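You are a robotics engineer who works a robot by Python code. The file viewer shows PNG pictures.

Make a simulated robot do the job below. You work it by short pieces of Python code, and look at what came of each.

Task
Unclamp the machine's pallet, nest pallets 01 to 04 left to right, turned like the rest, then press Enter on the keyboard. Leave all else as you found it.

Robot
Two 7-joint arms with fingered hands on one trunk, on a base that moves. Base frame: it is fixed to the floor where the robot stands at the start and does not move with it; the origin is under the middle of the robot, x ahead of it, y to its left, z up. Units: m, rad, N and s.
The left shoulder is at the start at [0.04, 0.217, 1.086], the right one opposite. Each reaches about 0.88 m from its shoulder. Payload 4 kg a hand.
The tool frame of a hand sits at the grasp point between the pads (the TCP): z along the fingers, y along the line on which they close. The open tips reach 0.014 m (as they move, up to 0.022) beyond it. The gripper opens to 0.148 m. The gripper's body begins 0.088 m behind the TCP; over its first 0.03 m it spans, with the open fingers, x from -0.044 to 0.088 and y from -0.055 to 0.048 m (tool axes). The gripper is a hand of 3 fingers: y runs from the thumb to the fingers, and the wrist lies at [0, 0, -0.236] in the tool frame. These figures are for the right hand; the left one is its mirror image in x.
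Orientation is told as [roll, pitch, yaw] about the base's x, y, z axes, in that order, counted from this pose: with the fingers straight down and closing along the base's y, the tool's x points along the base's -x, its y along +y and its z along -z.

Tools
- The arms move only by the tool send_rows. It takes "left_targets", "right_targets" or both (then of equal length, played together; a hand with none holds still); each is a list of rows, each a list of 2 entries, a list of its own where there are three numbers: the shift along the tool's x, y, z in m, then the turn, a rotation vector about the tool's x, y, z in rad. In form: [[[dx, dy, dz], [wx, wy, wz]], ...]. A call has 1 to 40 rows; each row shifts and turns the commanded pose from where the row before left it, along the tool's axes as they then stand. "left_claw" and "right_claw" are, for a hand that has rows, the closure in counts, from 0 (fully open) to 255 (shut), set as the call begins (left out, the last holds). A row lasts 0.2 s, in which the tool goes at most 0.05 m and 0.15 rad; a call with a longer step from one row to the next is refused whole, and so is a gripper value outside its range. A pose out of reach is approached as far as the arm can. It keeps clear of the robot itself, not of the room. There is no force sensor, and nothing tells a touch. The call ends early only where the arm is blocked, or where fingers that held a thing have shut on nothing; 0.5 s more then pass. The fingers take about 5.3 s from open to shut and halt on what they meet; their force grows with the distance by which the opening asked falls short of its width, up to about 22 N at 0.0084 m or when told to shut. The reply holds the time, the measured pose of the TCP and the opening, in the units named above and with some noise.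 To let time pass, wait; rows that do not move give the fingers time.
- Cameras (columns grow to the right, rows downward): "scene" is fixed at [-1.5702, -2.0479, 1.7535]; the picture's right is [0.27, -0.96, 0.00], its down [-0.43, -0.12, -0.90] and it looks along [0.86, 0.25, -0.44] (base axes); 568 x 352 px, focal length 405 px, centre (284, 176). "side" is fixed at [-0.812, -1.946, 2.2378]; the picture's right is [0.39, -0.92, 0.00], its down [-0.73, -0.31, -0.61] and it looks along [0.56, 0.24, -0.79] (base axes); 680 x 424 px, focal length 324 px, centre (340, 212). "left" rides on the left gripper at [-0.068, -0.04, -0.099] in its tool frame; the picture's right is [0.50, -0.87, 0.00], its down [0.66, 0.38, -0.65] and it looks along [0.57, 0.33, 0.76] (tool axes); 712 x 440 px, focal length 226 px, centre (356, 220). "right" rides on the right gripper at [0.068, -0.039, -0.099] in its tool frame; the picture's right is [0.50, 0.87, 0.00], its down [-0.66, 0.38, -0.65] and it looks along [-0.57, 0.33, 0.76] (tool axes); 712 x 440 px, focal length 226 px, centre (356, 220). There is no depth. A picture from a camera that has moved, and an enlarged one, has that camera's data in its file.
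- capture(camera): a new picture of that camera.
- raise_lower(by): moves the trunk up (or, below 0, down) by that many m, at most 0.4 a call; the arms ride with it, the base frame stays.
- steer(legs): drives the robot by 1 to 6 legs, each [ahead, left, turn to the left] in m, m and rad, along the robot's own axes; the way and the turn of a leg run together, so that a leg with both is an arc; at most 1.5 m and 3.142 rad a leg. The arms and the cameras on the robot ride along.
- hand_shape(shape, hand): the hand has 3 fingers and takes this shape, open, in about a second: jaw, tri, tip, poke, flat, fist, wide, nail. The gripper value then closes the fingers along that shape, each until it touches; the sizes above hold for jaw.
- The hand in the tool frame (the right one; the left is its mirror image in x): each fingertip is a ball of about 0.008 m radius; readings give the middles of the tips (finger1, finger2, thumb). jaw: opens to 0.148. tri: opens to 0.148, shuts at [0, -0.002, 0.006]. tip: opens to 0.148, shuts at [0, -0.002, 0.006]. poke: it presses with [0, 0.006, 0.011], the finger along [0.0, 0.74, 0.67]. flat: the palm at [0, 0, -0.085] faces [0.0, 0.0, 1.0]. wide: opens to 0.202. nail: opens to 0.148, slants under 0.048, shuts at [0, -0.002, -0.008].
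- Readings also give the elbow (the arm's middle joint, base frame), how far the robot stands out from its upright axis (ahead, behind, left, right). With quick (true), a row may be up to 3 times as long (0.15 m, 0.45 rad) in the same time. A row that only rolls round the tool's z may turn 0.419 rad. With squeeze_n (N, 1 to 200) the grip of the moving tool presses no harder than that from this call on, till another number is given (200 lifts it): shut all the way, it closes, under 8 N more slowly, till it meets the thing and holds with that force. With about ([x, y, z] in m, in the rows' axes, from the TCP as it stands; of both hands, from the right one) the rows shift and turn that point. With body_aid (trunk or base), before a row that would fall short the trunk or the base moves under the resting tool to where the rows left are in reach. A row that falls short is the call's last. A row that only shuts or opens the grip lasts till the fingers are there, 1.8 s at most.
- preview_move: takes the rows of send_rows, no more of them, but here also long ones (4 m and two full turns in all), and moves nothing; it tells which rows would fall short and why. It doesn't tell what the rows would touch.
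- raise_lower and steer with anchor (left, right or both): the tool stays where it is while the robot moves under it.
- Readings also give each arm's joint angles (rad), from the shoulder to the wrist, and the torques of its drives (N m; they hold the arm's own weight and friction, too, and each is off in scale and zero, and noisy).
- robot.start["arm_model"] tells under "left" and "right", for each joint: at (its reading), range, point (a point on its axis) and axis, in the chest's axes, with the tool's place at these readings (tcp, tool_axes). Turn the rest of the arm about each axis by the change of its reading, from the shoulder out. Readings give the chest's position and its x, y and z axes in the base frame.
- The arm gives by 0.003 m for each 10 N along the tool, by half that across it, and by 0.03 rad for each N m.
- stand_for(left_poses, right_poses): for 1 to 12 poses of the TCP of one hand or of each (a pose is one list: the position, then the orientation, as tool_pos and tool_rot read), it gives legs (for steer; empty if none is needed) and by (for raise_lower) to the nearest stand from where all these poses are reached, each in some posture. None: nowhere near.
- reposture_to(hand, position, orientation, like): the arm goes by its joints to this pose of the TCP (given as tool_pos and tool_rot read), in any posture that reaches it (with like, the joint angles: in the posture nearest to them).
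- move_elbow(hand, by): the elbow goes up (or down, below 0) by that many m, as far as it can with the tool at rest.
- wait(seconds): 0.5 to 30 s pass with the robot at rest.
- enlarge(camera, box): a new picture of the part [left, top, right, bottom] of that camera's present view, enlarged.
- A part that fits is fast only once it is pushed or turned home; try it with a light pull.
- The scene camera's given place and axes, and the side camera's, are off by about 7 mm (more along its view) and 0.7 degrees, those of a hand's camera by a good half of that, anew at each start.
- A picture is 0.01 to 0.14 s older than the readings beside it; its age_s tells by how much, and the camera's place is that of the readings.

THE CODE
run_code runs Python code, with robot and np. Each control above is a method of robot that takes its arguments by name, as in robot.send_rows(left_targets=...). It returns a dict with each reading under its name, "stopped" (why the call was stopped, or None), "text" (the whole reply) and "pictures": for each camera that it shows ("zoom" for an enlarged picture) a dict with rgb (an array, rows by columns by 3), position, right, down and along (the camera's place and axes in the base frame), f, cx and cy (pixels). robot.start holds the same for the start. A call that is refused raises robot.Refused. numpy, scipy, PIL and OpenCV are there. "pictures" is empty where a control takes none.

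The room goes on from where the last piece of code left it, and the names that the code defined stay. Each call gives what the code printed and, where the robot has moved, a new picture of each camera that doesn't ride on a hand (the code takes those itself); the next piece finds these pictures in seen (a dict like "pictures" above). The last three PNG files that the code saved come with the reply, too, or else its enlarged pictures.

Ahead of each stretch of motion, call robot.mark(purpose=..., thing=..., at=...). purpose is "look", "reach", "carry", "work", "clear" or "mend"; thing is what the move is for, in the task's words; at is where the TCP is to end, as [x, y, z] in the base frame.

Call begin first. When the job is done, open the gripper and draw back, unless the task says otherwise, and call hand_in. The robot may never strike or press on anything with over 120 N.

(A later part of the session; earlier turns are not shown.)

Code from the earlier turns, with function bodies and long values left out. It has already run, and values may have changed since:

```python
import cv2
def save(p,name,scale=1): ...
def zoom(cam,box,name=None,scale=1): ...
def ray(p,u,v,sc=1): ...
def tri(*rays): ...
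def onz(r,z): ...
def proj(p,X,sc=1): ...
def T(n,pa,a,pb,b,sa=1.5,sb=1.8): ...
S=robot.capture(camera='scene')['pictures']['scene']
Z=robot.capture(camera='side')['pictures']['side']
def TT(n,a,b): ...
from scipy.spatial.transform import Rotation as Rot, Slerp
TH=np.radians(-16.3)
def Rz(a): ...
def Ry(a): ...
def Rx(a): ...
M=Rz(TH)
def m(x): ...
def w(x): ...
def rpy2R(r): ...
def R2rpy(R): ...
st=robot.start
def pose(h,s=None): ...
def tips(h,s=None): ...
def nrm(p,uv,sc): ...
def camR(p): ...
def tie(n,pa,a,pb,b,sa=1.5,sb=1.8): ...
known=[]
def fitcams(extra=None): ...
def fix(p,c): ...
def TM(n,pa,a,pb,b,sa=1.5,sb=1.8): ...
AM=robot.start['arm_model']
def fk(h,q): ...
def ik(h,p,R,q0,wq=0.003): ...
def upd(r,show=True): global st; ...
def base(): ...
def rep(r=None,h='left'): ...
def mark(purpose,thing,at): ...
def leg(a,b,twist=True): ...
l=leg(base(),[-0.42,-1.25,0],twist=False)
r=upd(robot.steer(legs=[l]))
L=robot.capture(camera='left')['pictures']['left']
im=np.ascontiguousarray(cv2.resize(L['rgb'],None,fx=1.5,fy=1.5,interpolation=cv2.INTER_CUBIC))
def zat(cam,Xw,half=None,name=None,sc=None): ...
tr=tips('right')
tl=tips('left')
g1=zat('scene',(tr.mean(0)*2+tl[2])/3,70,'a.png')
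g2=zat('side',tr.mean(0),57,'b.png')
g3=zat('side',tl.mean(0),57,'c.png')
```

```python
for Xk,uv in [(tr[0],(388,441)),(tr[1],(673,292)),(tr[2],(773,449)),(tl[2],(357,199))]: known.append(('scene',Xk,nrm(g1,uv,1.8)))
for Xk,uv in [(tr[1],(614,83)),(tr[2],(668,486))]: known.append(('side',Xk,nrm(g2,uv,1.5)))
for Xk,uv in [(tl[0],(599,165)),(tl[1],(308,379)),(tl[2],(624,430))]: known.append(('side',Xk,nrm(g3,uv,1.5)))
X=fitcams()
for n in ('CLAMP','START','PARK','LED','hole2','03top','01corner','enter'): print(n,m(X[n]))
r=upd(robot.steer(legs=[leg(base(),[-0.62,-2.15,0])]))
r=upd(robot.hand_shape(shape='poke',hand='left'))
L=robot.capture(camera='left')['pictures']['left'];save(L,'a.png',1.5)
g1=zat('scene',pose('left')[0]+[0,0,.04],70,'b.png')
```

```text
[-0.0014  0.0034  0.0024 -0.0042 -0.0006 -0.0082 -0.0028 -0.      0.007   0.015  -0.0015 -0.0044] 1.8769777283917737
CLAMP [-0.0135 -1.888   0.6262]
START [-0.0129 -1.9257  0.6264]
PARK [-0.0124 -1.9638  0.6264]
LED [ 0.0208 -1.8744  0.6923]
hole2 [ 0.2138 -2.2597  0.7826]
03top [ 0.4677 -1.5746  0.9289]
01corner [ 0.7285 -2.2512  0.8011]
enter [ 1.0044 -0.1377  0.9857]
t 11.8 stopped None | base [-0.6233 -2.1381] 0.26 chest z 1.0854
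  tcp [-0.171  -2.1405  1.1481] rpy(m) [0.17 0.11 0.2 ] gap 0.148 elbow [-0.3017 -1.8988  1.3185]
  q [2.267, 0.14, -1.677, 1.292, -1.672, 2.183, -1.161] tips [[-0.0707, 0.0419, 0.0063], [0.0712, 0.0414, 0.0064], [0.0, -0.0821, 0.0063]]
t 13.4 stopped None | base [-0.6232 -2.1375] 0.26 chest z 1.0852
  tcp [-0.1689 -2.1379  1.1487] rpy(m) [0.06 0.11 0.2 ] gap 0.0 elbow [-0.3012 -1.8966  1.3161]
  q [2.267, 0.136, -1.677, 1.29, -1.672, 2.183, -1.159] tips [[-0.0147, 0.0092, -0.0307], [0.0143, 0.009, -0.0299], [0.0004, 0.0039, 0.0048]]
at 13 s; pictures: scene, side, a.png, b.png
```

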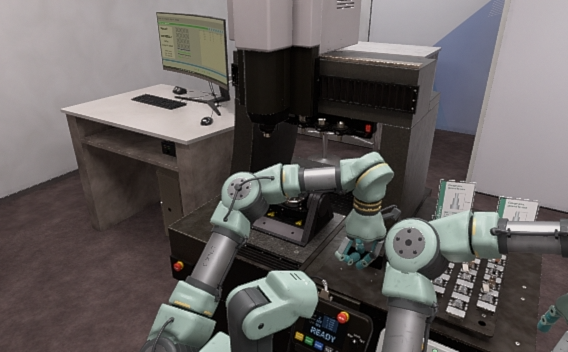

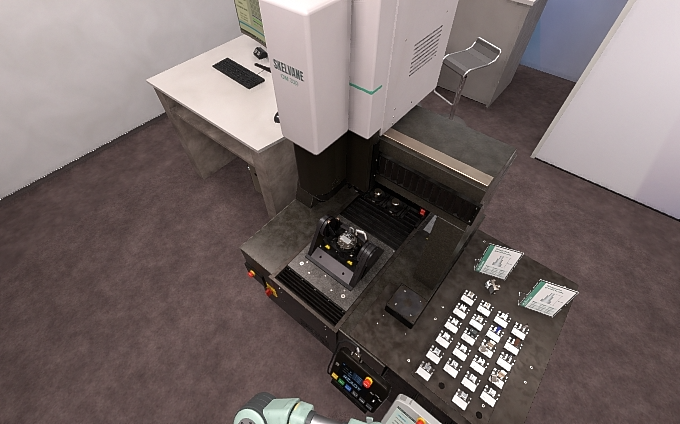

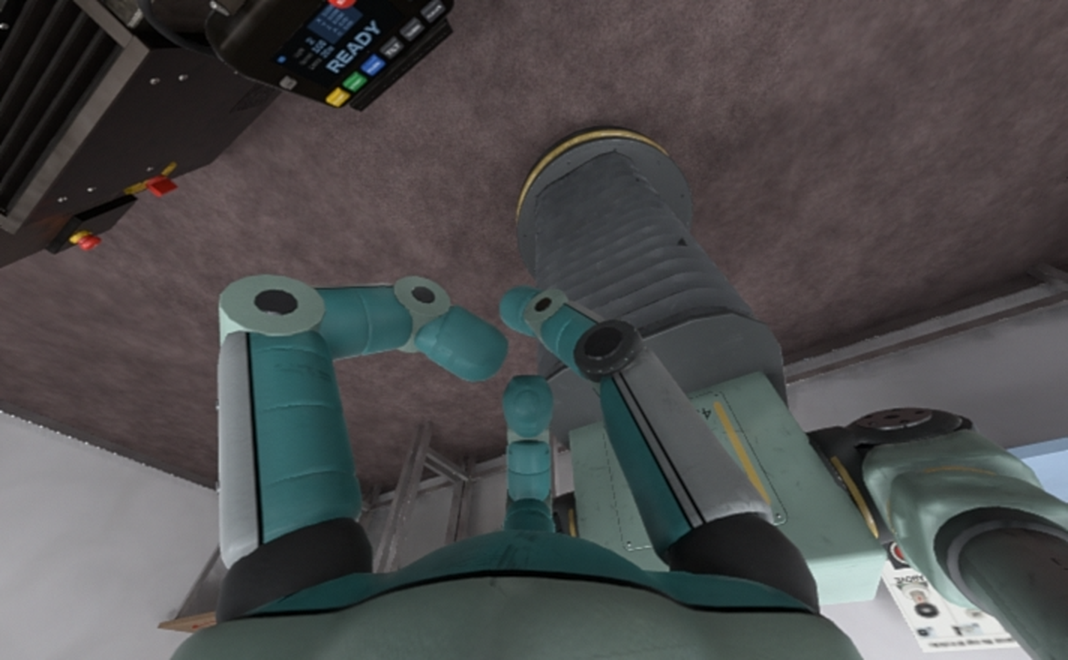

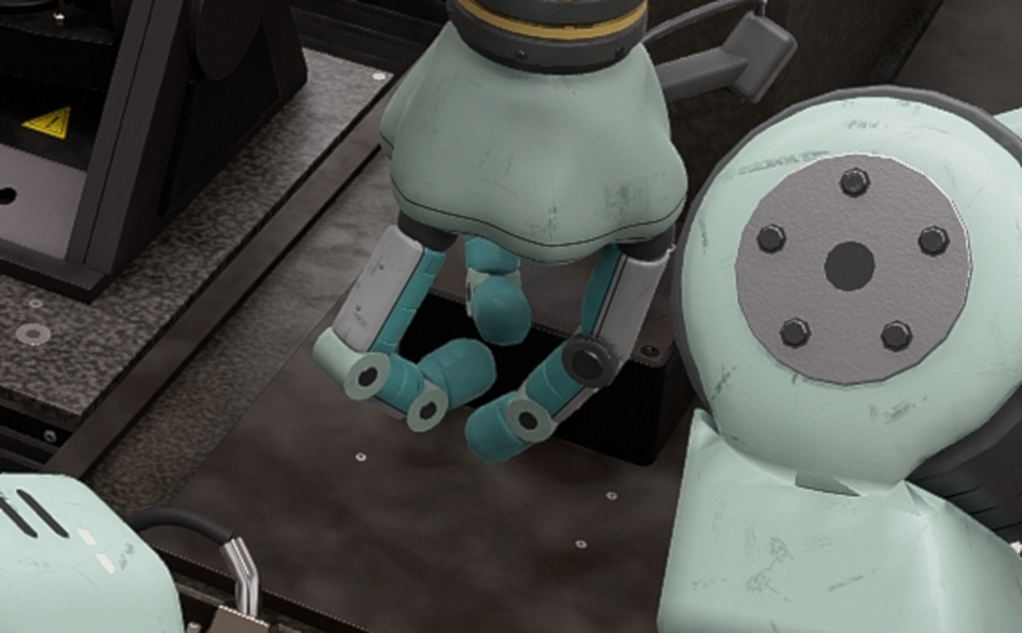

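```python
def RM(r,p,y): return rpy2R(np.radians([r,p,y]))
def cur(h='left',n=6):
    global st
    ps=[];Rs=[]
    for i in range(n):
        r=robot.capture(camera=h)
        if h+'_tool_pos' in r: st=r
        p,R=pose(h);ps.append(m(p));Rs.append(M.T@R)
    return np.mean(ps,0),Rot.from_matrix(Rs).mean().as_matrix()
def plan(start,wps,vs=0.035,ws=0.11,blend=0.0,ease=True,nmin=2):
    pts=[start]+[(np.array(p,float),R) for p,R in wps]
    Ls=[max(np.linalg.norm(b[0]-a[0])/vs,Rot.from_matrix(a[1].T@b[1]).magnitude()/ws,1e-6) for a,b in zip(pts,pts[1:])]
    s=np.r_[0,np.cumsum(Ls)];tot=s[-1]
    n=max(nmin,int(np.ceil(tot+(2 if ease else 0))))
    wt=np.ones(n)
    if ease and n>=4: wt[[0,-1]]=.33;wt[[1,-2]]=.67
    ss=np.cumsum(wt)/wt.sum()*tot;ss[-1]=tot
    sl=Slerp(s,Rot.from_matrix([q[1] for q in pts]));PP=np.array([q[0] for q in pts])
    out=[]
    for t in ss:
        b=min(blend,t,tot-t);ts=np.clip(t+np.linspace(-b,b,9),0,tot)
        out.append((np.array([np.interp(ts,s,PP[:,k]).mean() for k in range(3)]),sl(ts).mean().as_matrix()))
    return out
def torows(start,path):
    rows=[];p,R=start
    for q,Q in path:
        rows.append([(R.T@(q-p)).tolist(),Rot.from_matrix(R.T@Q).as_rotvec().tolist()]);p,R=q,Q
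    return rows
def prev(wps,h='left',**k):
    s=cur(h,2);rows=torows(s,plan(s,wps,**k));r=robot.preview_move(**{h+'_targets':rows[:40]});print(len(rows),r['text']);return r
def go(wps,h='left',claw=None,extra={},start=None,**k):
    s=start or cur(h);rows=torows(s,plan(s,wps,**k))
    for i in range(0,len(rows),40):
        kw={h+'_targets':rows[i:i+40],**extra}
        if claw is not None: kw[h+'_claw']=int(claw)
        r=upd(robot.send_rows(**kw))
        if r['stopped']: print(r['text']);break
    return r
r=robot.capture(camera='left');print(r.keys())
print(cur())
BTN=m(X['CLAMP']);nb=np.array([-0.887,0,0.461])
Rb=RM(0,-59,0);tipo=np.array([0.0004,0.0039,0.0048])
def btn(d): return BTN+nb*(d+0.008)-Rb@tipo
prev([(btn(0.13)+[0,0,0.04],Rb),(btn(0.04),Rb)],blend=2)
print(proj(L,X['CLAMP'],1.5),proj(L,X['PARK'],1.5))
```

```text
dict_keys(['stopped', 'text', 'taken', 'pictures'])
(array([-0.1689, -2.1379,  1.1487]), array([[-1.    , -0.0035, -0.002 ],
       [-0.0035,  1.    ,  0.001 ],
       [ 0.002 ,  0.001 , -1.    ]]))
20 left hand would fall short: row 12, 13, 14, 15, 16, 17, 18, 19 (row 12: joint 5 at its end (1 is at the shoulder); short by 0.031 m and 0.07 rad; another posture of the arm reaches the last pose; with body_aid the robot looks for a place from which the rows are in reach)
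left fingertips at the last pose, as now bent (base frame): [[-0.605, -1.785, 0.681], [-0.619, -1.781, 0.654], [-0.585, -1.796, 0.65]]
[340.5542  96.3646] [375.6103  64.0437]
at 13 s; pictures: scene, side
```

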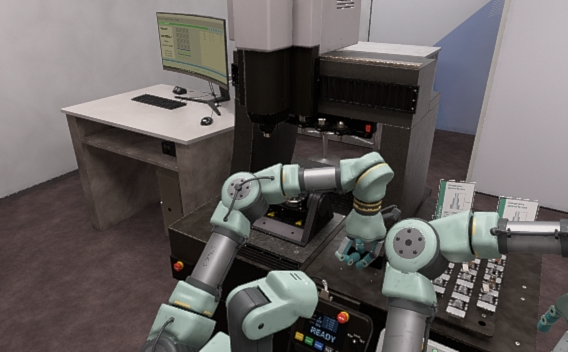

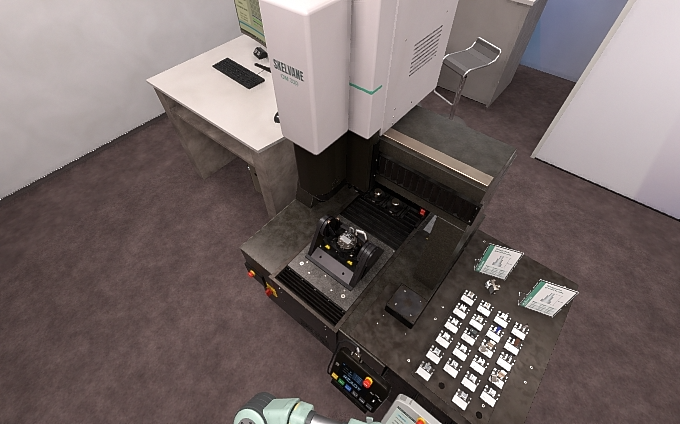

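```python
for i in range(3):
    r=robot.capture(camera='left');p=r['pictures']['left'];print(p['position'],p['along'])
def chest(b=None,cz=None):
    b=base() if b is None else b
    cz=cz or st['chest position'][2]
    Rc=Rz(b[2])@Ry(0.0042);return np.r_[b[:2],cz]+Rc@[0.0047,0,0],Rc
def simpath(wps,q,b=None,cz=None,h='left',every=4,start=None):
    c,Rc=chest(b,cz);p,R,_=fk(h,q);s=start or (c+Rc@p,Rc@R)
    path=plan(s,wps,vs=0.03,ws=0.1,ease=False)
    for i,(p,R) in enumerate(path):
        q,e=ik(h,Rc.T@(p-c),Rc.T@R,np.array(q))
        if (every and i%every==0) or i==len(path)-1: print(i,q.round(2),round(e,4),'elbow',(c+Rc@fk(h,q)[2][3]).round(2))
    return q
q0=np.array(st['left_joint angles'])
for pit in (-59,-45,-35):
    Rb=RM(0,pit,0);print(pit);simpath([(btn(0.13)+[0,0,0.04],Rb),(btn(0.0),Rb)],q0)
    prev([(btn(0.13)+[0,0,0.04],Rb),(btn(-0.005),Rb)],blend=2)
```

```text
[-0.7074 -2.0621  1.2479] [-0.4529  0.4726 -0.756 ]
[-0.7074 -2.0621  1.2479] [-0.4529  0.4726 -0.756 ]
[-0.7074 -2.0621  1.2479] [-0.4529  0.4726 -0.756 ]
-59
0 [ 2.22  0.21 -1.64  1.45 -1.71  2.09 -1.03] 0.0 elbow [-0.29 -1.87  1.31]
4 [ 2.07  0.44 -1.64  1.97 -1.99  1.83 -0.63] 0.0 elbow [-0.28 -1.79  1.25]
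8 [ 1.9   0.61 -1.82  2.33 -2.49  1.72 -0.33] 0.0 elbow [-0.28 -1.73  1.18]
12 [ 2.06  0.51 -2.47  2.36 -2.83  1.3   0.23] 0.0449 elbow [-0.29 -1.76  1.22]
16 [-0.08 -0.36  0.56  2.12 -2.83  1.15 -2.78] 0.0657 elbow [-0.58 -2.03  0.74]
20 [ 0.17 -0.35  0.62  1.66 -2.83  0.9  -2.85] 0.046 elbow [-0.5  -2.03  0.75]
21 [ 0.24 -0.34  0.64  1.54 -2.83  0.84 -2.87] 0.0392 elbow [-0.48 -2.02  0.75]
21 left hand would fall short: row 11, 12, 13, 14, 15, 16, 17, 18, 19, 21 (row 11: joint 5 at its end (1 is at the shoulder); short by 0.007 m and 0.017 rad; another posture of the arm reaches the last pose; with body_aid the robot looks for a place from which the rows are in reach)
left fingertips at the last pose, as now bent (base frame): [[-0.567, -1.796, 0.66], [-0.581, -1.792, 0.634], [-0.547, -1.807, 0.629]]
-45
0 [ 2.22  0.21 -1.65  1.44 -1.71  2.1  -1.04] 0.0 elbow [-0.29 -1.87  1.3 ]
4 [ 2.06  0.43 -1.64  1.91 -1.93  1.85 -0.7 ] 0.0 elbow [-0.28 -1.79  1.25]
8 [ 1.9   0.62 -1.77  2.23 -2.31  1.7  -0.46] 0.0 elbow [-0.28 -1.73  1.18]
12 [ 1.79  0.74 -2.13  2.36 -2.83  1.51 -0.17] 0.0002 elbow [-0.3  -1.69  1.13]
16 [ 1.48  0.97 -1.98  2.11 -2.83  1.15 -0.4 ] 0.0698 elbow [-0.36 -1.63  1.05]
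20 [ 1.28  0.76 -1.92  1.65 -2.83  0.9  -0.36] 0.0538 elbow [-0.32 -1.69  1.  ]
21 [ 1.23  0.71 -1.9   1.53 -2.83  0.83 -0.35] 0.0478 elbow [-0.31 -1.7   0.98]
21 left hand would fall short: row 13, 14, 15, 16, 17, 18, 19 (row 13: joint 5 at its end (1 is at the shoulder); short by 0.019 m and 0.035 rad; another posture of the arm reaches the last pose; with body_aid the robot looks for a place from which the rows are in reach)
left fingertips at the last pose, as now bent (base frame): [[-0.559, -1.798, 0.664], [-0.578, -1.792, 0.642], [-0.547, -1.807, 0.629]]
-35
0 [ 2.22  0.2  -1.65  1.43 -1.7   2.1  -1.05] 0.0 elbow [-0.29 -1.87  1.3 ]
4 [ 2.06  0.43 -1.65  1.86 -1.89  1.87 -0.75] 0.0 elbow [-0.28 -1.8   1.25]
8 [ 1.89  0.61 -1.75  2.14 -2.2   1.7  -0.55] 0.0 elbow [-0.28 -1.73  1.18]
12 [ 1.69  0.78 -1.92  2.27 -2.62  1.56 -0.41] 0.0 elbow [-0.31 -1.68  1.11]
16 [ 1.67  0.82 -2.27  2.13 -2.83  1.16 -0.17] 0.0248 elbow [-0.32 -1.67  1.09]
20 [ 1.44  0.67 -2.19  1.7  -2.83  0.92 -0.14] 0.0078 elbow [-0.29 -1.71  1.03]
21 [ 1.38  0.63 -2.17  1.58 -2.83  0.86 -0.14] 0.0017 elbow [-0.28 -1.72  1.01]
21 left hand would fall short: row 15, 16, 17 (row 15: joint 5 at its end (1 is at the shoulder); short by 0.018 m and 0.017 rad; another posture of the arm reaches the last pose; with body_aid the robot looks for a place from which the rows are in reach)
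left fingertips at the last pose, as now bent (base frame): [[-0.553, -1.8, 0.666], [-0.576, -1.793, 0.648], [-0.547, -1.807, 0.629]]
at 13 s; pictures: scene, side
```

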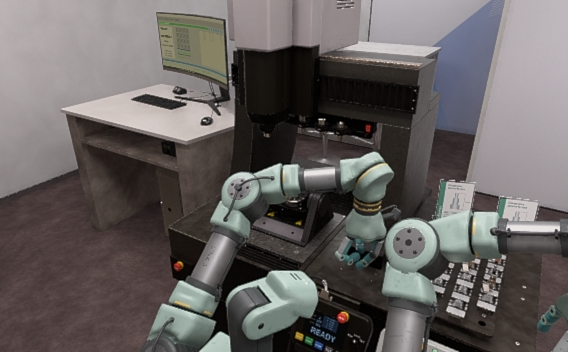

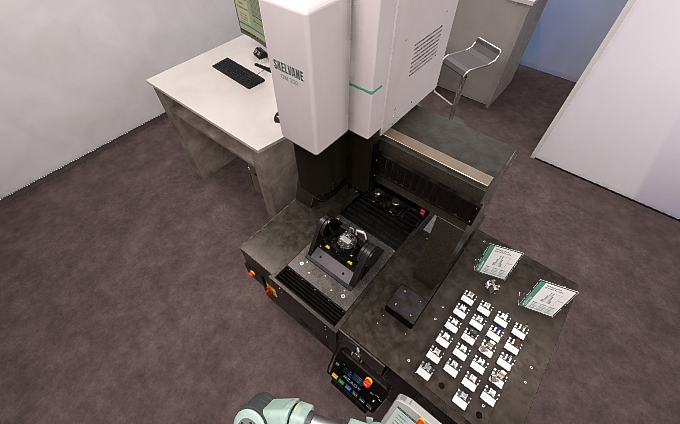

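```python
def rv(a,t):
    K=np.array([[0,-a[2],a[1]],[a[2],0,-a[0]],[-a[1],a[0],0]]);return np.eye(3)+np.sin(t)*K+(1-np.cos(t))*K@K
def un(a): a=np.array(a,float);return a/np.linalg.norm(a)
def sub1(a,p,q):
    p=p-a*(a@p);q=q-a*(a@q);return np.arctan2(a@np.cross(p,q),p@q)
def dec3(a1,a2,a3,R):
    u=a3;v=R@a3;c=a1@a2;cr=np.cross(a1,a2)
    al=(c*(a2@u)-a1@v)/(c*c-1);be=(c*(a1@v)-a2@u)/(c*c-1);g2=(1-al*al-be*be-2*al*be*c)/(cr@cr)
    if g2<0: return []
    out=[]
    for g in (np.sqrt(g2),-np.sqrt(g2)):
        z=al*a1+be*a2+g*cr;t2=sub1(a2,u,z);t1=sub1(a1,z,v)
        Q=(rv(a1,t1)@rv(a2,t2)).T@R;x=un(np.cross(a3,a2));out.append(np.array([t1,t2,sub1(a3,x,Q@x)]))
    return out
def wrap(q,lo): return (q-lo+0.1)%(2*np.pi)+lo-0.1
def allik(h,p,R,b=None,cz=None,step=10,marg=0.08):
    c,Rc=chest(b,cz);p=Rc.T@(np.array(p)-c);R=Rc.T@R
    a=AM[h];ax=[un(t) for t in a['axis']];pt=np.array(a['point']);at=np.array(a['at']);lo,hi=np.array(a['range']).T
    Rt=np.array(a['tool_axes']).T;Rall=R@Rt.T
    Wt=p+Rall@(pt[5]-np.array(a['tcp']));Sc=pt[1];d=np.linalg.norm(Wt-Sc)
    q4s=np.linspace(lo[3],hi[3],120);ds=np.array([np.linalg.norm(pt[3]+rv(ax[3],t-at[3])@(pt[5]-pt[3])-Sc) for t in q4s])
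    i0=ds.argmax()
    if d>ds.max() or d<ds.min(): return [],d
    q4=np.interp(-d,-ds[i0:],q4s[i0:]);W0=pt[3]+rv(ax[3],q4-at[3])@(pt[5]-pt[3])
    n0=un(W0-Sc);e0=pt[3]-Sc;e0=un(e0-n0*(n0@e0));F0=np.array([n0,e0,np.cross(n0,e0)]).T
    n=un(Wt-Sc);up=un(np.array([0,0,1])-n*n[2]);sg=-1 if h=='left' else 1
    out=[]
    for sw in range(-60,181,step):
        e=rv(n,sg*np.radians(sw))@up;R3=np.array([n,e,np.cross(n,e)]).T@F0.T
        for s in dec3(*ax[:3],R3):
            for t in dec3(*ax[4:],(R3@rv(ax[3],q4-at[3])).T@Rall):
                q=wrap(np.r_[s,q4-at[3],t]+at,lo)
                if (q>lo+marg).all() and (q<hi-marg).all(): out.append((sw,q,c+Rc@(Sc+R3@(pt[3]-Sc))))
    return out,d
def show(n,h,p,R,b=None,cz=None,full=False):
    o,d=allik(h,p,R,b,cz);print(n,'d=%.3f'%d)
    for sg in (1,-1):
        oo=[t for t in o if t[1][5]*sg>0]
        print('   ',sg,[t[0] for t in oo], (oo[len(oo)//2][1].round(2),oo[len(oo)//2][2].round(2)) if oo else '')
        if full:
            for t in oo: print('       ',t[0],t[1].round(2),t[2].round(2))
show('now','left',*cur(n=0+1))
for cz in (1.085,0.95,0.85):
  for pit in (-59,-45):
    Rb=RM(0,pit,0);show(f'btn {cz} {pit}','left',btn(0),Rb,cz=cz)
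for hd,bc in ((0,(0.41,-2.89)),(30,(0.52,-2.88))):
    bC=np.r_[bc,np.radians(hd)]
    for yaw in (0,90):
        show(f'C{hd} nest1 y{yaw}','left',[0.214,-2.18,0.81],RM(0,0,yaw),bC,1.085)
        show(f'C{hd} nest4 y{yaw}','left',[0.214,-2.42,0.81],RM(0,0,yaw),bC,1.085)
    show(f'C{hd} pick01','left',[0.745,-2.225,0.80],RM(-25,0,41),bC,1.085)
    show(f'C{hd} place01','left',[0.214,-2.20,0.82],RM(65,0,0),bC,1.085)
bB=np.r_[-0.33,-1.925,np.radians(-60)]
for yaw in (-90,0,90):
    Rg=Ry(np.radians(-15))@RM(0,0,yaw)
    show(f'03 y{yaw}','left',[0.455,-1.575,0.91],Rg,bB,1.15)
    show(f'n3 y{yaw}','left',[0.214,-2.34,0.81],Rg,bB,1.15)
```

```text
now d=0.556
    1 [20, 30, 40, 50, 60, 70, 80, 90] (array([ 2.32,  0.12, -1.8 ,  1.27, -1.54,  2.09, -1.18]), array([-0.31, -1.9 ,  1.33]))
    -1 [] 
btn 1.085 -59 d=0.488
    1 [50, 60, 70, 80, 90, 100, 110, 120, 130] (array([ 0.78,  0.74, -1.5 ,  1.63,  2.6 ,  1.05, -0.17]), array([-0.38, -1.7 ,  0.88]))
    -1 [50, 60, 70, 80, 90, 130, 140, 150, 160, 170, 180] (array([ 0.3 ,  0.53, -0.66,  1.63,  0.08, -0.9 ,  2.74]), array([-0.47, -1.75,  0.78]))
btn 1.085 -45 d=0.487
    1 [] 
    -1 [50, 60, 70, 80, 120, 130, 140, 150, 160, 170, 180] (array([ 0.42,  0.54, -0.67,  1.64,  0.51, -1.2 ,  2.63]), array([-0.43, -1.75,  0.8 ]))
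btn 0.95 -59 d=0.409
    1 [50] (array([ 1.67,  0.66, -2.46,  1.98,  2.77,  1.29,  0.31]), array([-0.28, -1.71,  0.96]))
    -1 [50, 60, 70, 80, 90, 130, 140, 150, 160, 170, 180] (array([ 0.43,  0.62, -0.61,  1.98,  0.46, -1.35,  2.75]), array([-0.44, -1.72,  0.68]))
btn 0.95 -45 d=0.422
    1 [160, 170, 180] (array([ 0.41,  0.15, -0.06,  1.93,  2.67,  1.87, -2.06]), array([-0.41, -1.87,  0.63]))
    -1 [50, 60, 70, 80, 120, 130, 140, 150, 160, 170, 180] (array([ 0.59,  0.62, -0.63,  1.93,  0.86, -1.66,  2.79]), array([-0.39, -1.72,  0.71]))
btn 0.85 -59 d=0.371
    1 [150, 160, 170, 180] (array([ 0.45,  0.16, -0.05,  2.13,  2.66,  1.87, -2.04]), array([-0.4 , -1.86,  0.54]))
    -1 [60, 70, 80, 90, 130, 140, 150, 160, 170, 180] (array([ 0.55,  0.55, -0.43,  2.13,  0.77, -1.75,  2.73]), array([-0.4 , -1.74,  0.59]))
btn 0.85 -45 d=0.398
    1 [50, 60, 70, 150, 160, 170, 180] (array([ 0.67,  0.42, -0.32,  2.03,  2.73,  2.19, -1.89]), array([-0.35, -1.78,  0.6 ]))
    -1 [50, 60, 70, 80, 140, 150, 160, 170, 180] (array([ 0.72,  0.54, -0.46,  2.03,  1.16, -2.09,  2.89]), array([-0.35, -1.74,  0.63]))
C0 nest1 y0 d=0.548
    1 [-60, -20, -10, 0, 10, 20, 30] (array([ 0.68,  2.22, -2.37,  1.32, -0.22,  0.86,  2.46]), array([ 0.31, -2.37,  1.23]))
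    -1 [-60, -20, -10, 30, 40, 130] (array([ 1.  ,  2.4 , -2.16,  1.32,  2.7 , -1.01,  0.29]), array([ 0.23, -2.41,  1.21]))
C0 nest4 y0 d=0.348
    1 [] 
    -1 [] 
C0 nest1 y90 d=0.548
    1 [-20, -10, 0, 10, 20, 30, 40] (array([ 0.79,  2.28, -2.3 ,  1.32, -0.48,  0.88, -2.08]), array([ 0.28, -2.38,  1.23]))
    -1 [-60, -20, -10, 30, 40, 130] (array([ 1.  ,  2.4 , -2.16,  1.32,  2.7 , -1.01,  1.86]), array([ 0.23, -2.41,  1.21]))
C0 nest4 y90 d=0.348
    1 [] 
    -1 [] 
C0 pick01 d=0.576
    1 [-20, -20, -10, -10, 0, 0, 10, 20, 30, 40, 50, 60, 70, 80, 90, 100, 110, 120, 130] (array([-0.37,  1.84, -0.48,  1.14, -0.68,  1.19, -2.14]), array([ 0.51, -2.32,  1.15]))
    -1 [-60, -50, -40, -30, -20, -20, -10, -10, 0, 0, 10, 20, 60, 70, 80, 90, 100, 110, 120, 130, 140, 150] (array([-0.61,  1.98, -0.56,  1.14, -2.77, -1.15,  1.4 ]), array([ 0.55, -2.33,  1.18]))
C0 place01 d=0.388
    1 [140, 150] (array([-0.52, -0.01,  2.01,  2.07, -2.78,  1.27,  2.69]), array([ 0.26, -2.65,  0.78]))
    -1 [110, 120, 130, 140, 150, 160, 170, 180] (array([-0.52, -0.01,  2.01,  2.07,  1.06, -1.27,  0.25]), array([ 0.26, -2.65,  0.78]))
C30 nest1 y0 d=0.545
    1 [-60, -50, -50, -40, -40, -30, -30, -20, -20, -10, -10, 0, 10, 20, 30, 90, 100, 110, 110] (array([2.8 , 1.05, 1.76, 1.33, 0.03, 0.87, 2.29]), array([ 0.33, -2.36,  1.23]))
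    -1 [-60, -50, -50, -40, -40, -30, -30, -20, -20, -10, -10, 30, 40, 50, 60, 70, 80, 90, 100, 110, 110, 120, 120, 130, 130] (array([ 0.66,  2.03, -1.53,  1.33,  2.54, -1.11,  0.44]), array([ 0.21, -2.42,  1.19]))
C30 nest4 y0 d=0.345
    1 [-60, -60, -50, -50, -40, -40, -30, -30, -20, -10, 0, 20] (array([2.78, 0.88, 1.36, 2.23, 1.26, 0.62, 0.91]), array([ 0.36, -2.38,  1.28]))
    -1 [-60, -60, -50, -50, -40, -40, -30, -30, -20, -10, 10, 20] (array([ 2.78,  0.88,  1.36,  2.23, -1.57, -0.62, -1.91]), array([ 0.36, -2.38,  1.28]))
C30 nest1 y90 d=0.545
    1 [-40, -40, -30, -30, -20, -20, -10, -10, 0, 10, 20, 30, 40, 50, 60, 70, 80, 90, 100, 110, 110] (array([ 0.24,  2.04, -1.45,  1.33, -0.74,  0.92, -1.92]), array([ 0.25, -2.39,  1.22]))
    -1 [-60, -50, -50, -40, -40, -30, -30, -20, -20, -10, -10, 30, 40, 50, 60, 70, 80, 90, 100, 110, 110, 120, 120, 130, 130] (array([ 0.66,  2.03, -1.53,  1.33,  2.54, -1.11,  2.01]), array([ 0.21, -2.42,  1.19]))
C30 nest4 y90 d=0.345
    1 [-60, -60, -50, -50, -40, -40, -30, -30, -20, -10, 0, 10, 20] (array([2.78, 0.88, 1.36, 2.23, 1.26, 0.62, 2.48]), array([ 0.35, -2.38,  1.28]))
    -1 [-60, -60, -50, -50, -40, -40, -30, -30, -20, -10, 10, 20] (array([ 2.78,  0.88,  1.36,  2.23, -1.57, -0.62, -0.34]), array([ 0.35, -2.38,  1.28]))
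C30 pick01 d=0.576
    1 [60, 70, 80, 90, 100, 110, 120, 130] (array([ 1.16,  1.08, -1.11,  1.14, -1.92,  1.8 , -1.94]), array([ 0.45, -2.31,  1.02]))
    -1 [-60, -50, -40, -30, 60, 70, 80, 90, 100, 110, 120, 130, 140, 150] (array([ 1.33,  1.1 , -1.41,  1.14,  2.43, -1.66,  2.23]), array([ 0.45, -2.31,  1.04]))
C30 place01 d=0.385
    1 [-60, -50, -40, -40, -30, -30, -20, -10, 0, 10, 20, 30, 40, 50, 60, 140] (array([ 0.45,  2.02, -2.07,  2.08,  2.02,  1.45, -0.49]), array([ 0.21, -2.41,  1.2 ]))
    -1 [-60, -50, -40, -40, -30, -30, -20, -10, 0, 30, 40, 50, 60, 110, 120, 130, 140, 150, 160, 170, 180] (array([ 1.23,  2.32, -2.25,  2.08, -0.35, -0.94,  2.7 ]), array([ 0.11, -2.54,  1.15]))
03 y-90 d=0.585
    1 [-60, -50, -50, -40, -40, -30, -30, -20, -20, -10, 0, 10, 20, 30, 40, 50, 60, 70, 80, 90, 100, 110, 120, 120, 160, 160, 170, 180] (array([ 0.67,  1.99, -1.54,  1.07, -1.04,  0.97,  2.81]), array([ 0.14, -1.61,  1.25]))
    -1 [-60, -50, -50, -40, -40, -30, -30, -20, -20, -10, 0, 40, 50, 60, 70, 80, 90, 100, 110, 120, 120, 130, 130, 140, 140, 150, 150, 160, 160, 170, 180] (array([ 1.43,  2.  , -1.61,  1.07,  2.07, -1.41,  0.52]), array([ 0.12, -1.57,  1.17]))
n3 y-90 d=0.572
    1 [50, 60, 70, 80, 90, 100, 140, 150, 160] (array([ 1.37,  0.49, -1.57,  1.17, -2.5 ,  1.76, -1.92]), array([ 0.17, -2.07,  1.08]))
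    -1 [50, 60, 70, 80, 90, 100, 110, 120, 130, 140, 150, 160, 170, 180] (array([ 1.11,  0.42, -1.  ,  1.17,  1.51, -2.15,  2.34]), array([ 0.14, -2.06,  1.01]))
03 y0 d=0.585
    1 [-30, -30, -20, -20, -10, 0, 10, 20, 30, 40, 50, 60, 70, 80, 90, 100, 110, 120, 120, 160, 160, 170] (array([ 1.05,  1.99, -1.58,  1.07, -1.48,  1.17, -1.83]), array([ 0.12, -1.59,  1.21]))
    -1 [-60, -50, -50, -40, -40, -30, -30, -20, -20, -10, 0, 40, 50, 60, 70, 80, 90, 100, 110, 120, 120, 130, 130, 140, 140, 150, 150, 160, 160, 170, 180] (array([ 1.43,  2.  , -1.61,  1.07,  2.07, -1.41,  2.1 ]), array([ 0.12, -1.57,  1.17]))
n3 y0 d=0.572
    1 [50, 60, 70, 80, 90, 100, 140, 150, 160, 170, 180] (array([ 1.28,  0.48, -1.38,  1.17, -2.7 ,  1.9 , -0.46]), array([ 0.16, -2.06,  1.06]))
    -1 [50, 60, 70, 80, 90, 100, 110, 120, 130, 140, 150, 160, 170, 180] (array([ 1.11,  0.42, -1.  ,  1.17,  1.51, -2.15, -2.38]), array([ 0.14, -2.06,  1.01]))
03 y90 d=0.585
    1 [-60, -50, -50, -40, -40, -30, -30, -20, -20, -10, 0, 10, 20, 30, 40, 50, 60, 70, 80, 90, 100, 110, 120, 120, 160, 160, 170, 180] (array([ 0.67,  1.99, -1.54,  1.07, -1.04,  0.97, -0.34]), array([ 0.14, -1.61,  1.25]))
    -1 [-60, -50, -50, -40, -40, -30, -30, -20, -20, -10, 0, 50, 60, 70, 80, 90, 100, 110, 120, 120, 130, 130, 140, 140, 150, 150, 160, 160, 170, 180] (array([ 1.61,  2.  , -1.62,  1.07,  1.98, -1.54, -2.57]), array([ 0.11, -1.57,  1.14]))
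n3 y90 d=0.572
    1 [50, 60, 70, 80, 90, 100, 140, 150, 160, 170, 180] (array([ 1.28,  0.48, -1.38,  1.17, -2.7 ,  1.9 ,  1.11]), array([ 0.16, -2.06,  1.06]))
    -1 [50, 60, 70, 80, 90, 100, 110, 120, 130, 140, 150, 160, 170, 180] (array([ 1.11,  0.42, -1.  ,  1.17,  1.51, -2.15, -0.81]), array([ 0.14, -2.06,  1.01]))
at 13 s; pictures: none, as the robot has not moved
```

```python
def Rpress(beta,az):
    Rn=RM(0,-62.5,0)@Rz(np.radians(az))
    return Rn@Rx(np.radians(beta))
for beta,az in ((35,0),(35,30),(35,50),(40,45),(35,70),(30,45)):
    Rb=Rpress(beta,az);print(beta,az,Rb.T@-nb,'z',Rb[:,2],np.degrees(R2rpy(Rb)))
    simpath([(btn(0.11)+[0,0,0.04],Rb),(btn(0.0),Rb)],q0,every=6)
    prev([(btn(0.11)+[0,0,0.04],Rb),(btn(-0.005),Rb)],blend=2)
```

```text
35 0 [-0.0007  0.5734  0.8189] z [ 0.7266 -0.5736 -0.3782] [-35.  -62.5   0. ]
0 [ 2.21  0.23 -1.62  1.46 -1.71  2.07 -1.03] 0.0 elbow [-0.29 -1.87  1.3 ]
6 [ 1.87  0.7  -1.58  2.19 -2.14  1.56 -0.63] 0.0 elbow [-0.3  -1.71  1.17]
12 [ 1.3   1.13 -1.66  2.31 -2.81  0.86 -0.49] 0.0 elbow [-0.41 -1.6   1.03]
18 [ 0.49  1.03 -1.1   1.7  -2.8  -0.02 -0.63] 0.0 elbow [-0.47 -1.62  0.91]
21 [ 0.67  0.83 -1.3   1.27 -2.77 -0.27 -0.5 ] 0.0 elbow [-0.41 -1.67  0.88]
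21 every row is in reach
left fingertips at the last pose, as now bent (base frame): [[-0.555, -1.779, 0.654], [-0.567, -1.776, 0.627], [-0.546, -1.807, 0.629]]
35 30 [-0.0006  0.5736  0.8187] z [ 0.5942 -0.4967 -0.6326] [  8.8455 -50.1902 -51.3482]
0 [ 2.22  0.22 -1.64  1.44 -1.7   2.08 -1.08] 0.0 elbow [-0.29 -1.87  1.3 ]
6 [ 1.93  0.63 -1.64  2.1  -2.05  1.63 -0.88] 0.0 elbow [-0.29 -1.73  1.19]
12 [ 1.53  1.03 -1.79  2.27 -2.55  1.06 -0.98] 0.0 elbow [-0.37 -1.62  1.07]
18 [ 1.14  1.06 -1.81  1.78 -2.69  0.22 -0.98] 0.0 elbow [-0.4  -1.62  0.99]
21 [ 1.15  0.84 -1.93  1.38 -2.58 -0.04 -0.89] 0.0 elbow [-0.35 -1.67  0.97]
21 every row is in reach
left fingertips at the last pose, as now bent (base frame): [[-0.554, -1.791, 0.663], [-0.561, -1.774, 0.639], [-0.547, -1.807, 0.629]]
35 50 [-0.0004  0.5738  0.8186] z [ 0.5237 -0.3687 -0.768 ] [ 20.8019 -34.7614 -68.821 ]
0 [ 2.22  0.21 -1.65  1.43 -1.7   2.1  -1.11] 0.0 elbow [-0.29 -1.87  1.3 ]
6 [ 1.97  0.57 -1.68  2.04 -2.01  1.68 -1.04] 0.0 elbow [-0.28 -1.75  1.21]
12 [ 1.65  0.93 -1.87  2.23 -2.47  1.21 -1.22] 0.0 elbow [-0.34 -1.64  1.1 ]
18 [ 1.33  1.   -1.97  1.83 -2.55  0.49 -1.41] 0.0 elbow [-0.37 -1.63  1.02]
21 [ 1.32  0.78 -2.1   1.44 -2.29  0.21 -1.45] 0.0 elbow [-0.32 -1.68  1.  ]
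21 every row is in reach
left fingertips at the last pose, as now bent (base frame): [[-0.556, -1.8, 0.666], [-0.557, -1.776, 0.648], [-0.547, -1.807, 0.629]]
40 45 [-0.0005  0.6429  0.7655] z [ 0.4696 -0.4545 -0.7569] [ 13.6398 -38.8447 -65.2149]
0 [ 2.22  0.21 -1.65  1.43 -1.7   2.09 -1.1 ] 0.0 elbow [-0.29 -1.87  1.3 ]
6 [ 1.94  0.6  -1.65  2.04 -1.99  1.66 -1.03] 0.0 elbow [-0.29 -1.74  1.2 ]
12 [ 1.6   0.98 -1.8   2.2  -2.35  1.12 -1.28] 0.0 elbow [-0.36 -1.63  1.09]
18 [ 1.34  1.   -1.98  1.75 -2.11  0.36 -1.71] 0.0 elbow [-0.37 -1.63  1.02]
21 [ 1.17  0.81 -1.84  1.35 -1.48  0.33 -2.39] 0.0001 elbow [-0.34 -1.67  0.97]
21 every row is in reach
left fingertips at the last pose, as now bent (base frame): [[-0.551, -1.798, 0.666], [-0.554, -1.775, 0.646], [-0.546, -1.807, 0.629]]
35 70 [-0.0002  0.5739  0.8185] z [ 0.4777 -0.1962 -0.8563] [ 26.0146 -17.6605 -80.4599]
0 [ 2.23  0.2  -1.66  1.41 -1.7   2.11 -1.14] 0.0 elbow [-0.29 -1.88  1.31]
6 [ 2.01  0.5  -1.73  1.97 -1.97  1.74 -1.19] 0.0 elbow [-0.28 -1.77  1.22]
12 [ 1.76  0.8  -1.97  2.19 -2.42  1.35 -1.42] 0.0 elbow [-0.31 -1.68  1.13]
18 [ 1.46  0.89 -2.08  1.87 -2.6   0.78 -1.65] 0.0 elbow [-0.34 -1.65  1.04]
21 [ 1.36  0.72 -2.09  1.49 -2.39  0.54 -1.75] 0.0 elbow [-0.3  -1.7   1.01]
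21 every row is in reach
left fingertips at the last pose, as now bent (base frame): [[-0.558, -1.811, 0.665], [-0.554, -1.783, 0.655], [-0.547, -1.808, 0.629]]
30 45 [-0.0005  0.5002  0.8655] z [ 0.6049 -0.3536 -0.7135] [ 23.6398 -38.8447 -65.2149]
0 [ 2.22  0.21 -1.65  1.43 -1.7   2.09 -1.1 ] 0.0 elbow [-0.29 -1.87  1.3 ]
6 [ 1.97  0.57 -1.69  2.07 -2.04  1.68 -0.96] 0.0 elbow [-0.29 -1.75  1.21]
12 [ 1.64  0.93 -1.9   2.28 -2.61  1.23 -1.06] 0.0 elbow [-0.34 -1.64  1.09]
18 [ 1.13  1.03 -1.75  1.88 -2.8   0.57 -1.26] 0.0 elbow [-0.4  -1.62  0.99]
21 [ 1.12  0.84 -1.82  1.49 -2.64  0.33 -1.27] 0.0 elbow [-0.35 -1.67  0.96]
21 every row is in reach
left fingertips at the last pose, as now bent (base frame): [[-0.558, -1.799, 0.665], [-0.561, -1.777, 0.645], [-0.547, -1.807, 0.629]]
at 13 s; pictures: scene, side
```

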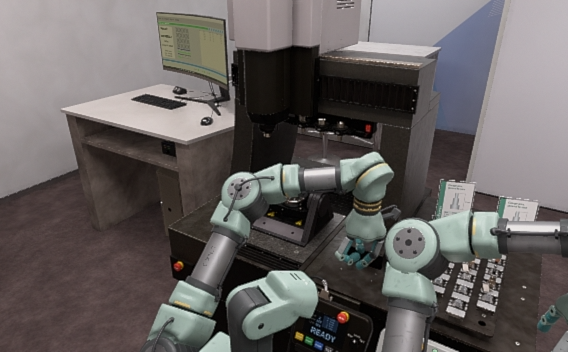

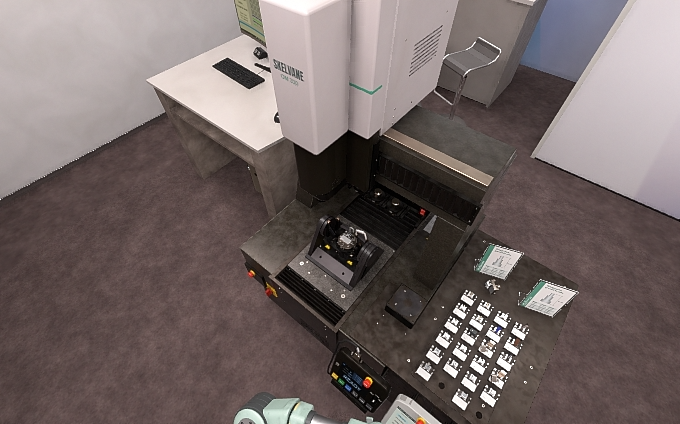

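```python
Rb=Rpress(30,65)
wp=[(btn(0.11)+[0,0,0.04],Rb),(btn(0.03),Rb)]
r=prev(wp,blend=2)
CMD={'left':(np.array([-0.1697,-2.139,1.1485]),cur(n=1)[1])}
def cur(h='left',n=1):
    p,R=pose(h);return m(p),M.T@R
def prev(wps,h='left',**k):
    s=CMD[h];rows=torows(s,plan(s,wps,**k));r=robot.preview_move(**{h+'_targets':rows[:40]});print(len(rows),r['text']);return r
def go(wps,h='left',claw=None,extra={},**k):
    s=CMD[h];path=plan(s,wps,**k);rows=torows(s,path)
    for i in range(0,len(rows),40):
        kw={h+'_targets':rows[i:i+40],**extra}
        if claw is not None: kw[h+'_claw']=int(claw)
        r=upd(robot.send_rows(**kw))
        if r['stopped']: print(r['text']);CMD[h]=cur(h);return r
    CMD[h]=path[-1];c=cur(h)
    print('  meas-cmd mm',((c[0]-CMD[h][0])*1000).round(1),'deg',np.degrees(Rot.from_matrix(c[1]@CMD[h][1].T).as_rotvec()).round(2),'tau',r[h+'_joint torques'])
    return r
SH={}
def snap(key,name='a.png',sc=1.5):
    p=robot.capture(camera='left')['pictures']['left'];p['tool']=cur();p['tips']=np.array(st['left_fingertips']);SH[key]=p
    if name: save(p,name,sc)
    return p
if 'every row' in r['text']:
    mark('reach','CLAMP button of the machine',btn(0.03))
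    r=go(wp,blend=2)
    L=snap('btn');print(proj(L,X['CLAMP'],1.5),proj(L,X['PARK'],1.5),proj(L,tips('left')[2],1.5))
    g1=zat('scene',X['CLAMP'],50,'b.png');g2=zat('side',X['CLAMP'],50,'c.png')
    print(proj(fix(g1,'scene'),tips('left')[2],1.8),proj(fix(g2,'side'),tips('left')[2],1.5))
```

```text
20 every row is in reach
left fingertips at the last pose, as now bent (base frame): [[-0.59, -1.799, 0.681], [-0.587, -1.772, 0.669], [-0.577, -1.799, 0.645]]
t 18.6 stopped None | base [-0.6232 -2.1375] 0.26 chest z 1.0857
  tcp [-0.0515 -1.887   0.6462] rpy(m) [ 30.08 -22.06 -78.07] gap 0.0 elbow [-0.3326 -1.6634  1.0041]
  q [1.295, 0.838, -2.007, 1.696, -2.793, 0.642, -1.436] tips [[-0.0171, 0.0086, -0.0319], [0.0167, 0.0099, -0.0326], [-0.0004, -0.0003, 0.0063]]
  meas-cmd mm [1.5 1.8 0.3] deg [-0.05  0.03 -0.24] tau [17.22, 2.3, 5.05, 1.75, -0.19, -0.22, -0.1]
[499.0867 288.6929] [459.3959 101.0339] [538.6064 311.3727]
[464.7032 512.9612] [464.2795 382.3834]
at 19 s; pictures: scene, side, a.png, b.png, c.png
```

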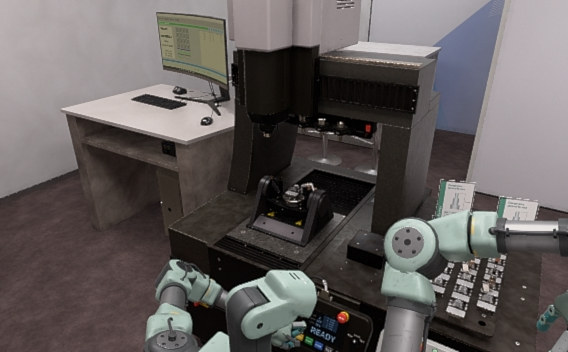

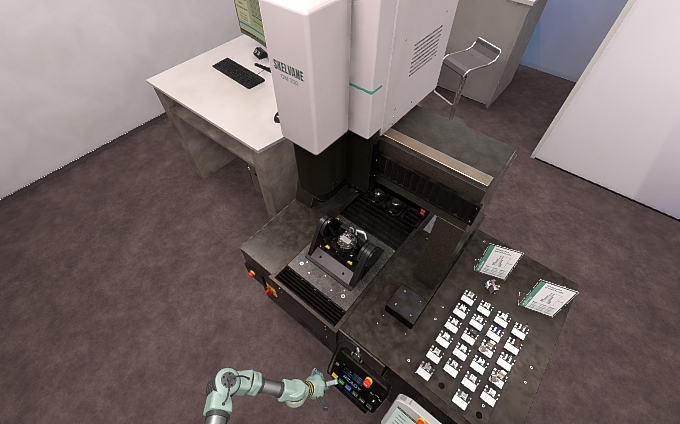

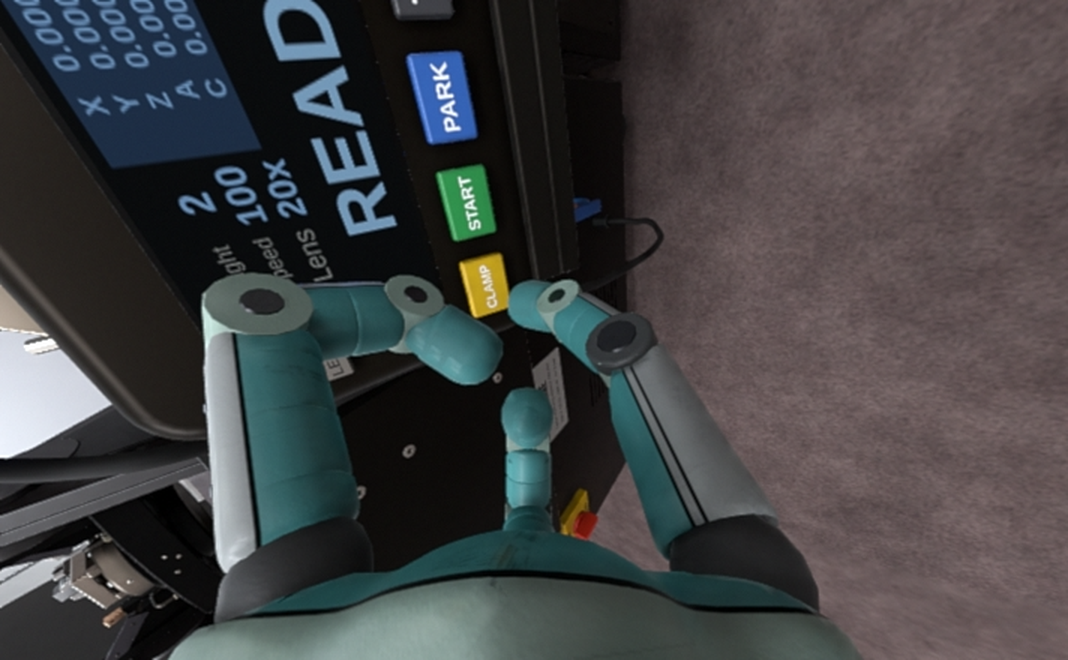

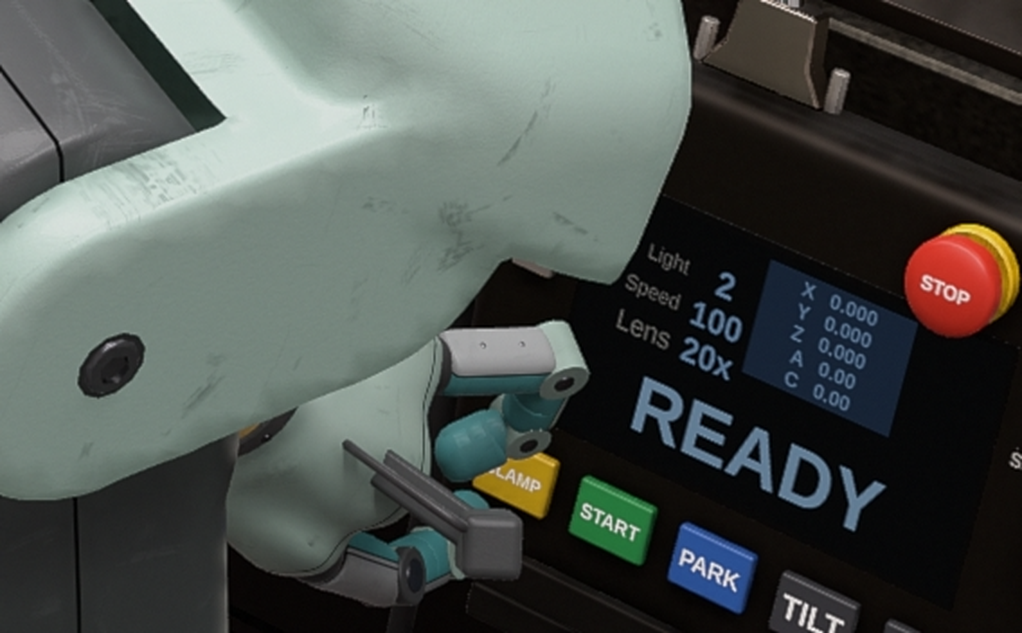

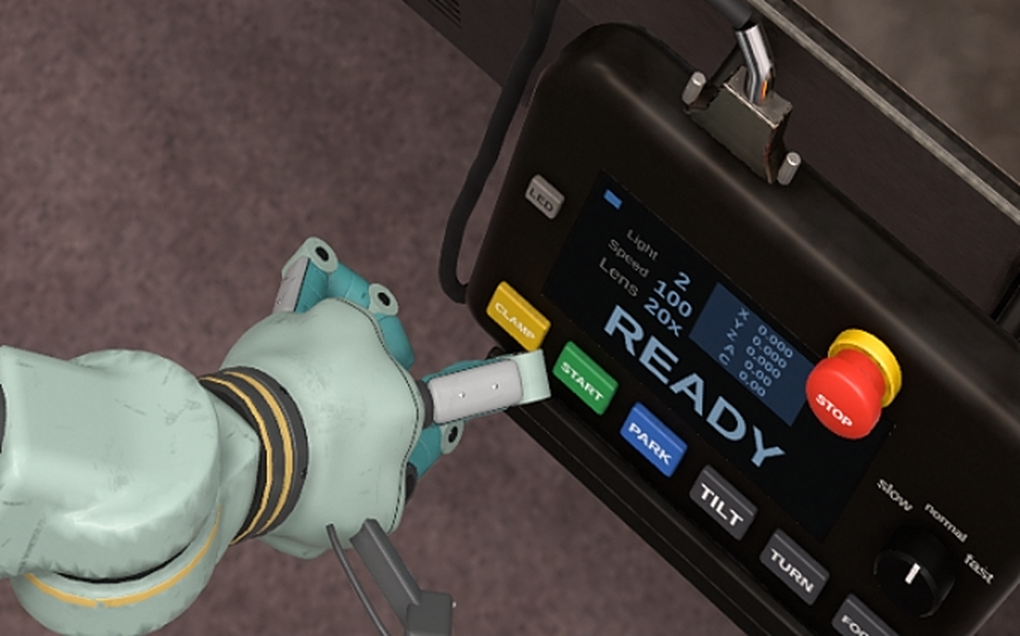

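```python
tipo=np.array([-0.0004,-0.0003,0.0063])
CMD['left']=(CMD['left'][0]+np.array([.001,.001,0]),CMD['left'][1])
before=zoom('side',[328,222,372,255])
mark('work','CLAMP button: unclamp the machine\'s pallet',btn(-0.005))
r=go([(btn(-0.005),Rb)],vs=0.008)
L=snap('btn2')
g2=zat('side',X['CLAMP'],50,'b.png');g3=zoom('side',[328,222,372,255],'c.png',1.5)
```

```text
t 20.2 stopped None | base [-0.6225 -2.1381] 0.37 chest z 1.0863
  tcp [-0.0253 -1.887   0.6361] rpy(m) [ 29.97 -22.06 -78.07] gap 0.0 elbow [-0.3176 -1.6841  0.9984]
  q [1.3, 0.768, -2.032, 1.546, -2.667, 0.539, -1.482] tips [[-0.0171, 0.0086, -0.0319], [0.0167, 0.0099, -0.0326], [-0.0004, -0.0003, 0.0063]]
  meas-cmd mm [-5.8 -0.8  3.5] deg [-0.07  0.14 -0.28] tau [19.47, 1.42, 5.61, -1.52, -0.68, -0.14, -0.12]
at 20 s; pictures: scene, side, a.png, b.png, c.png
```

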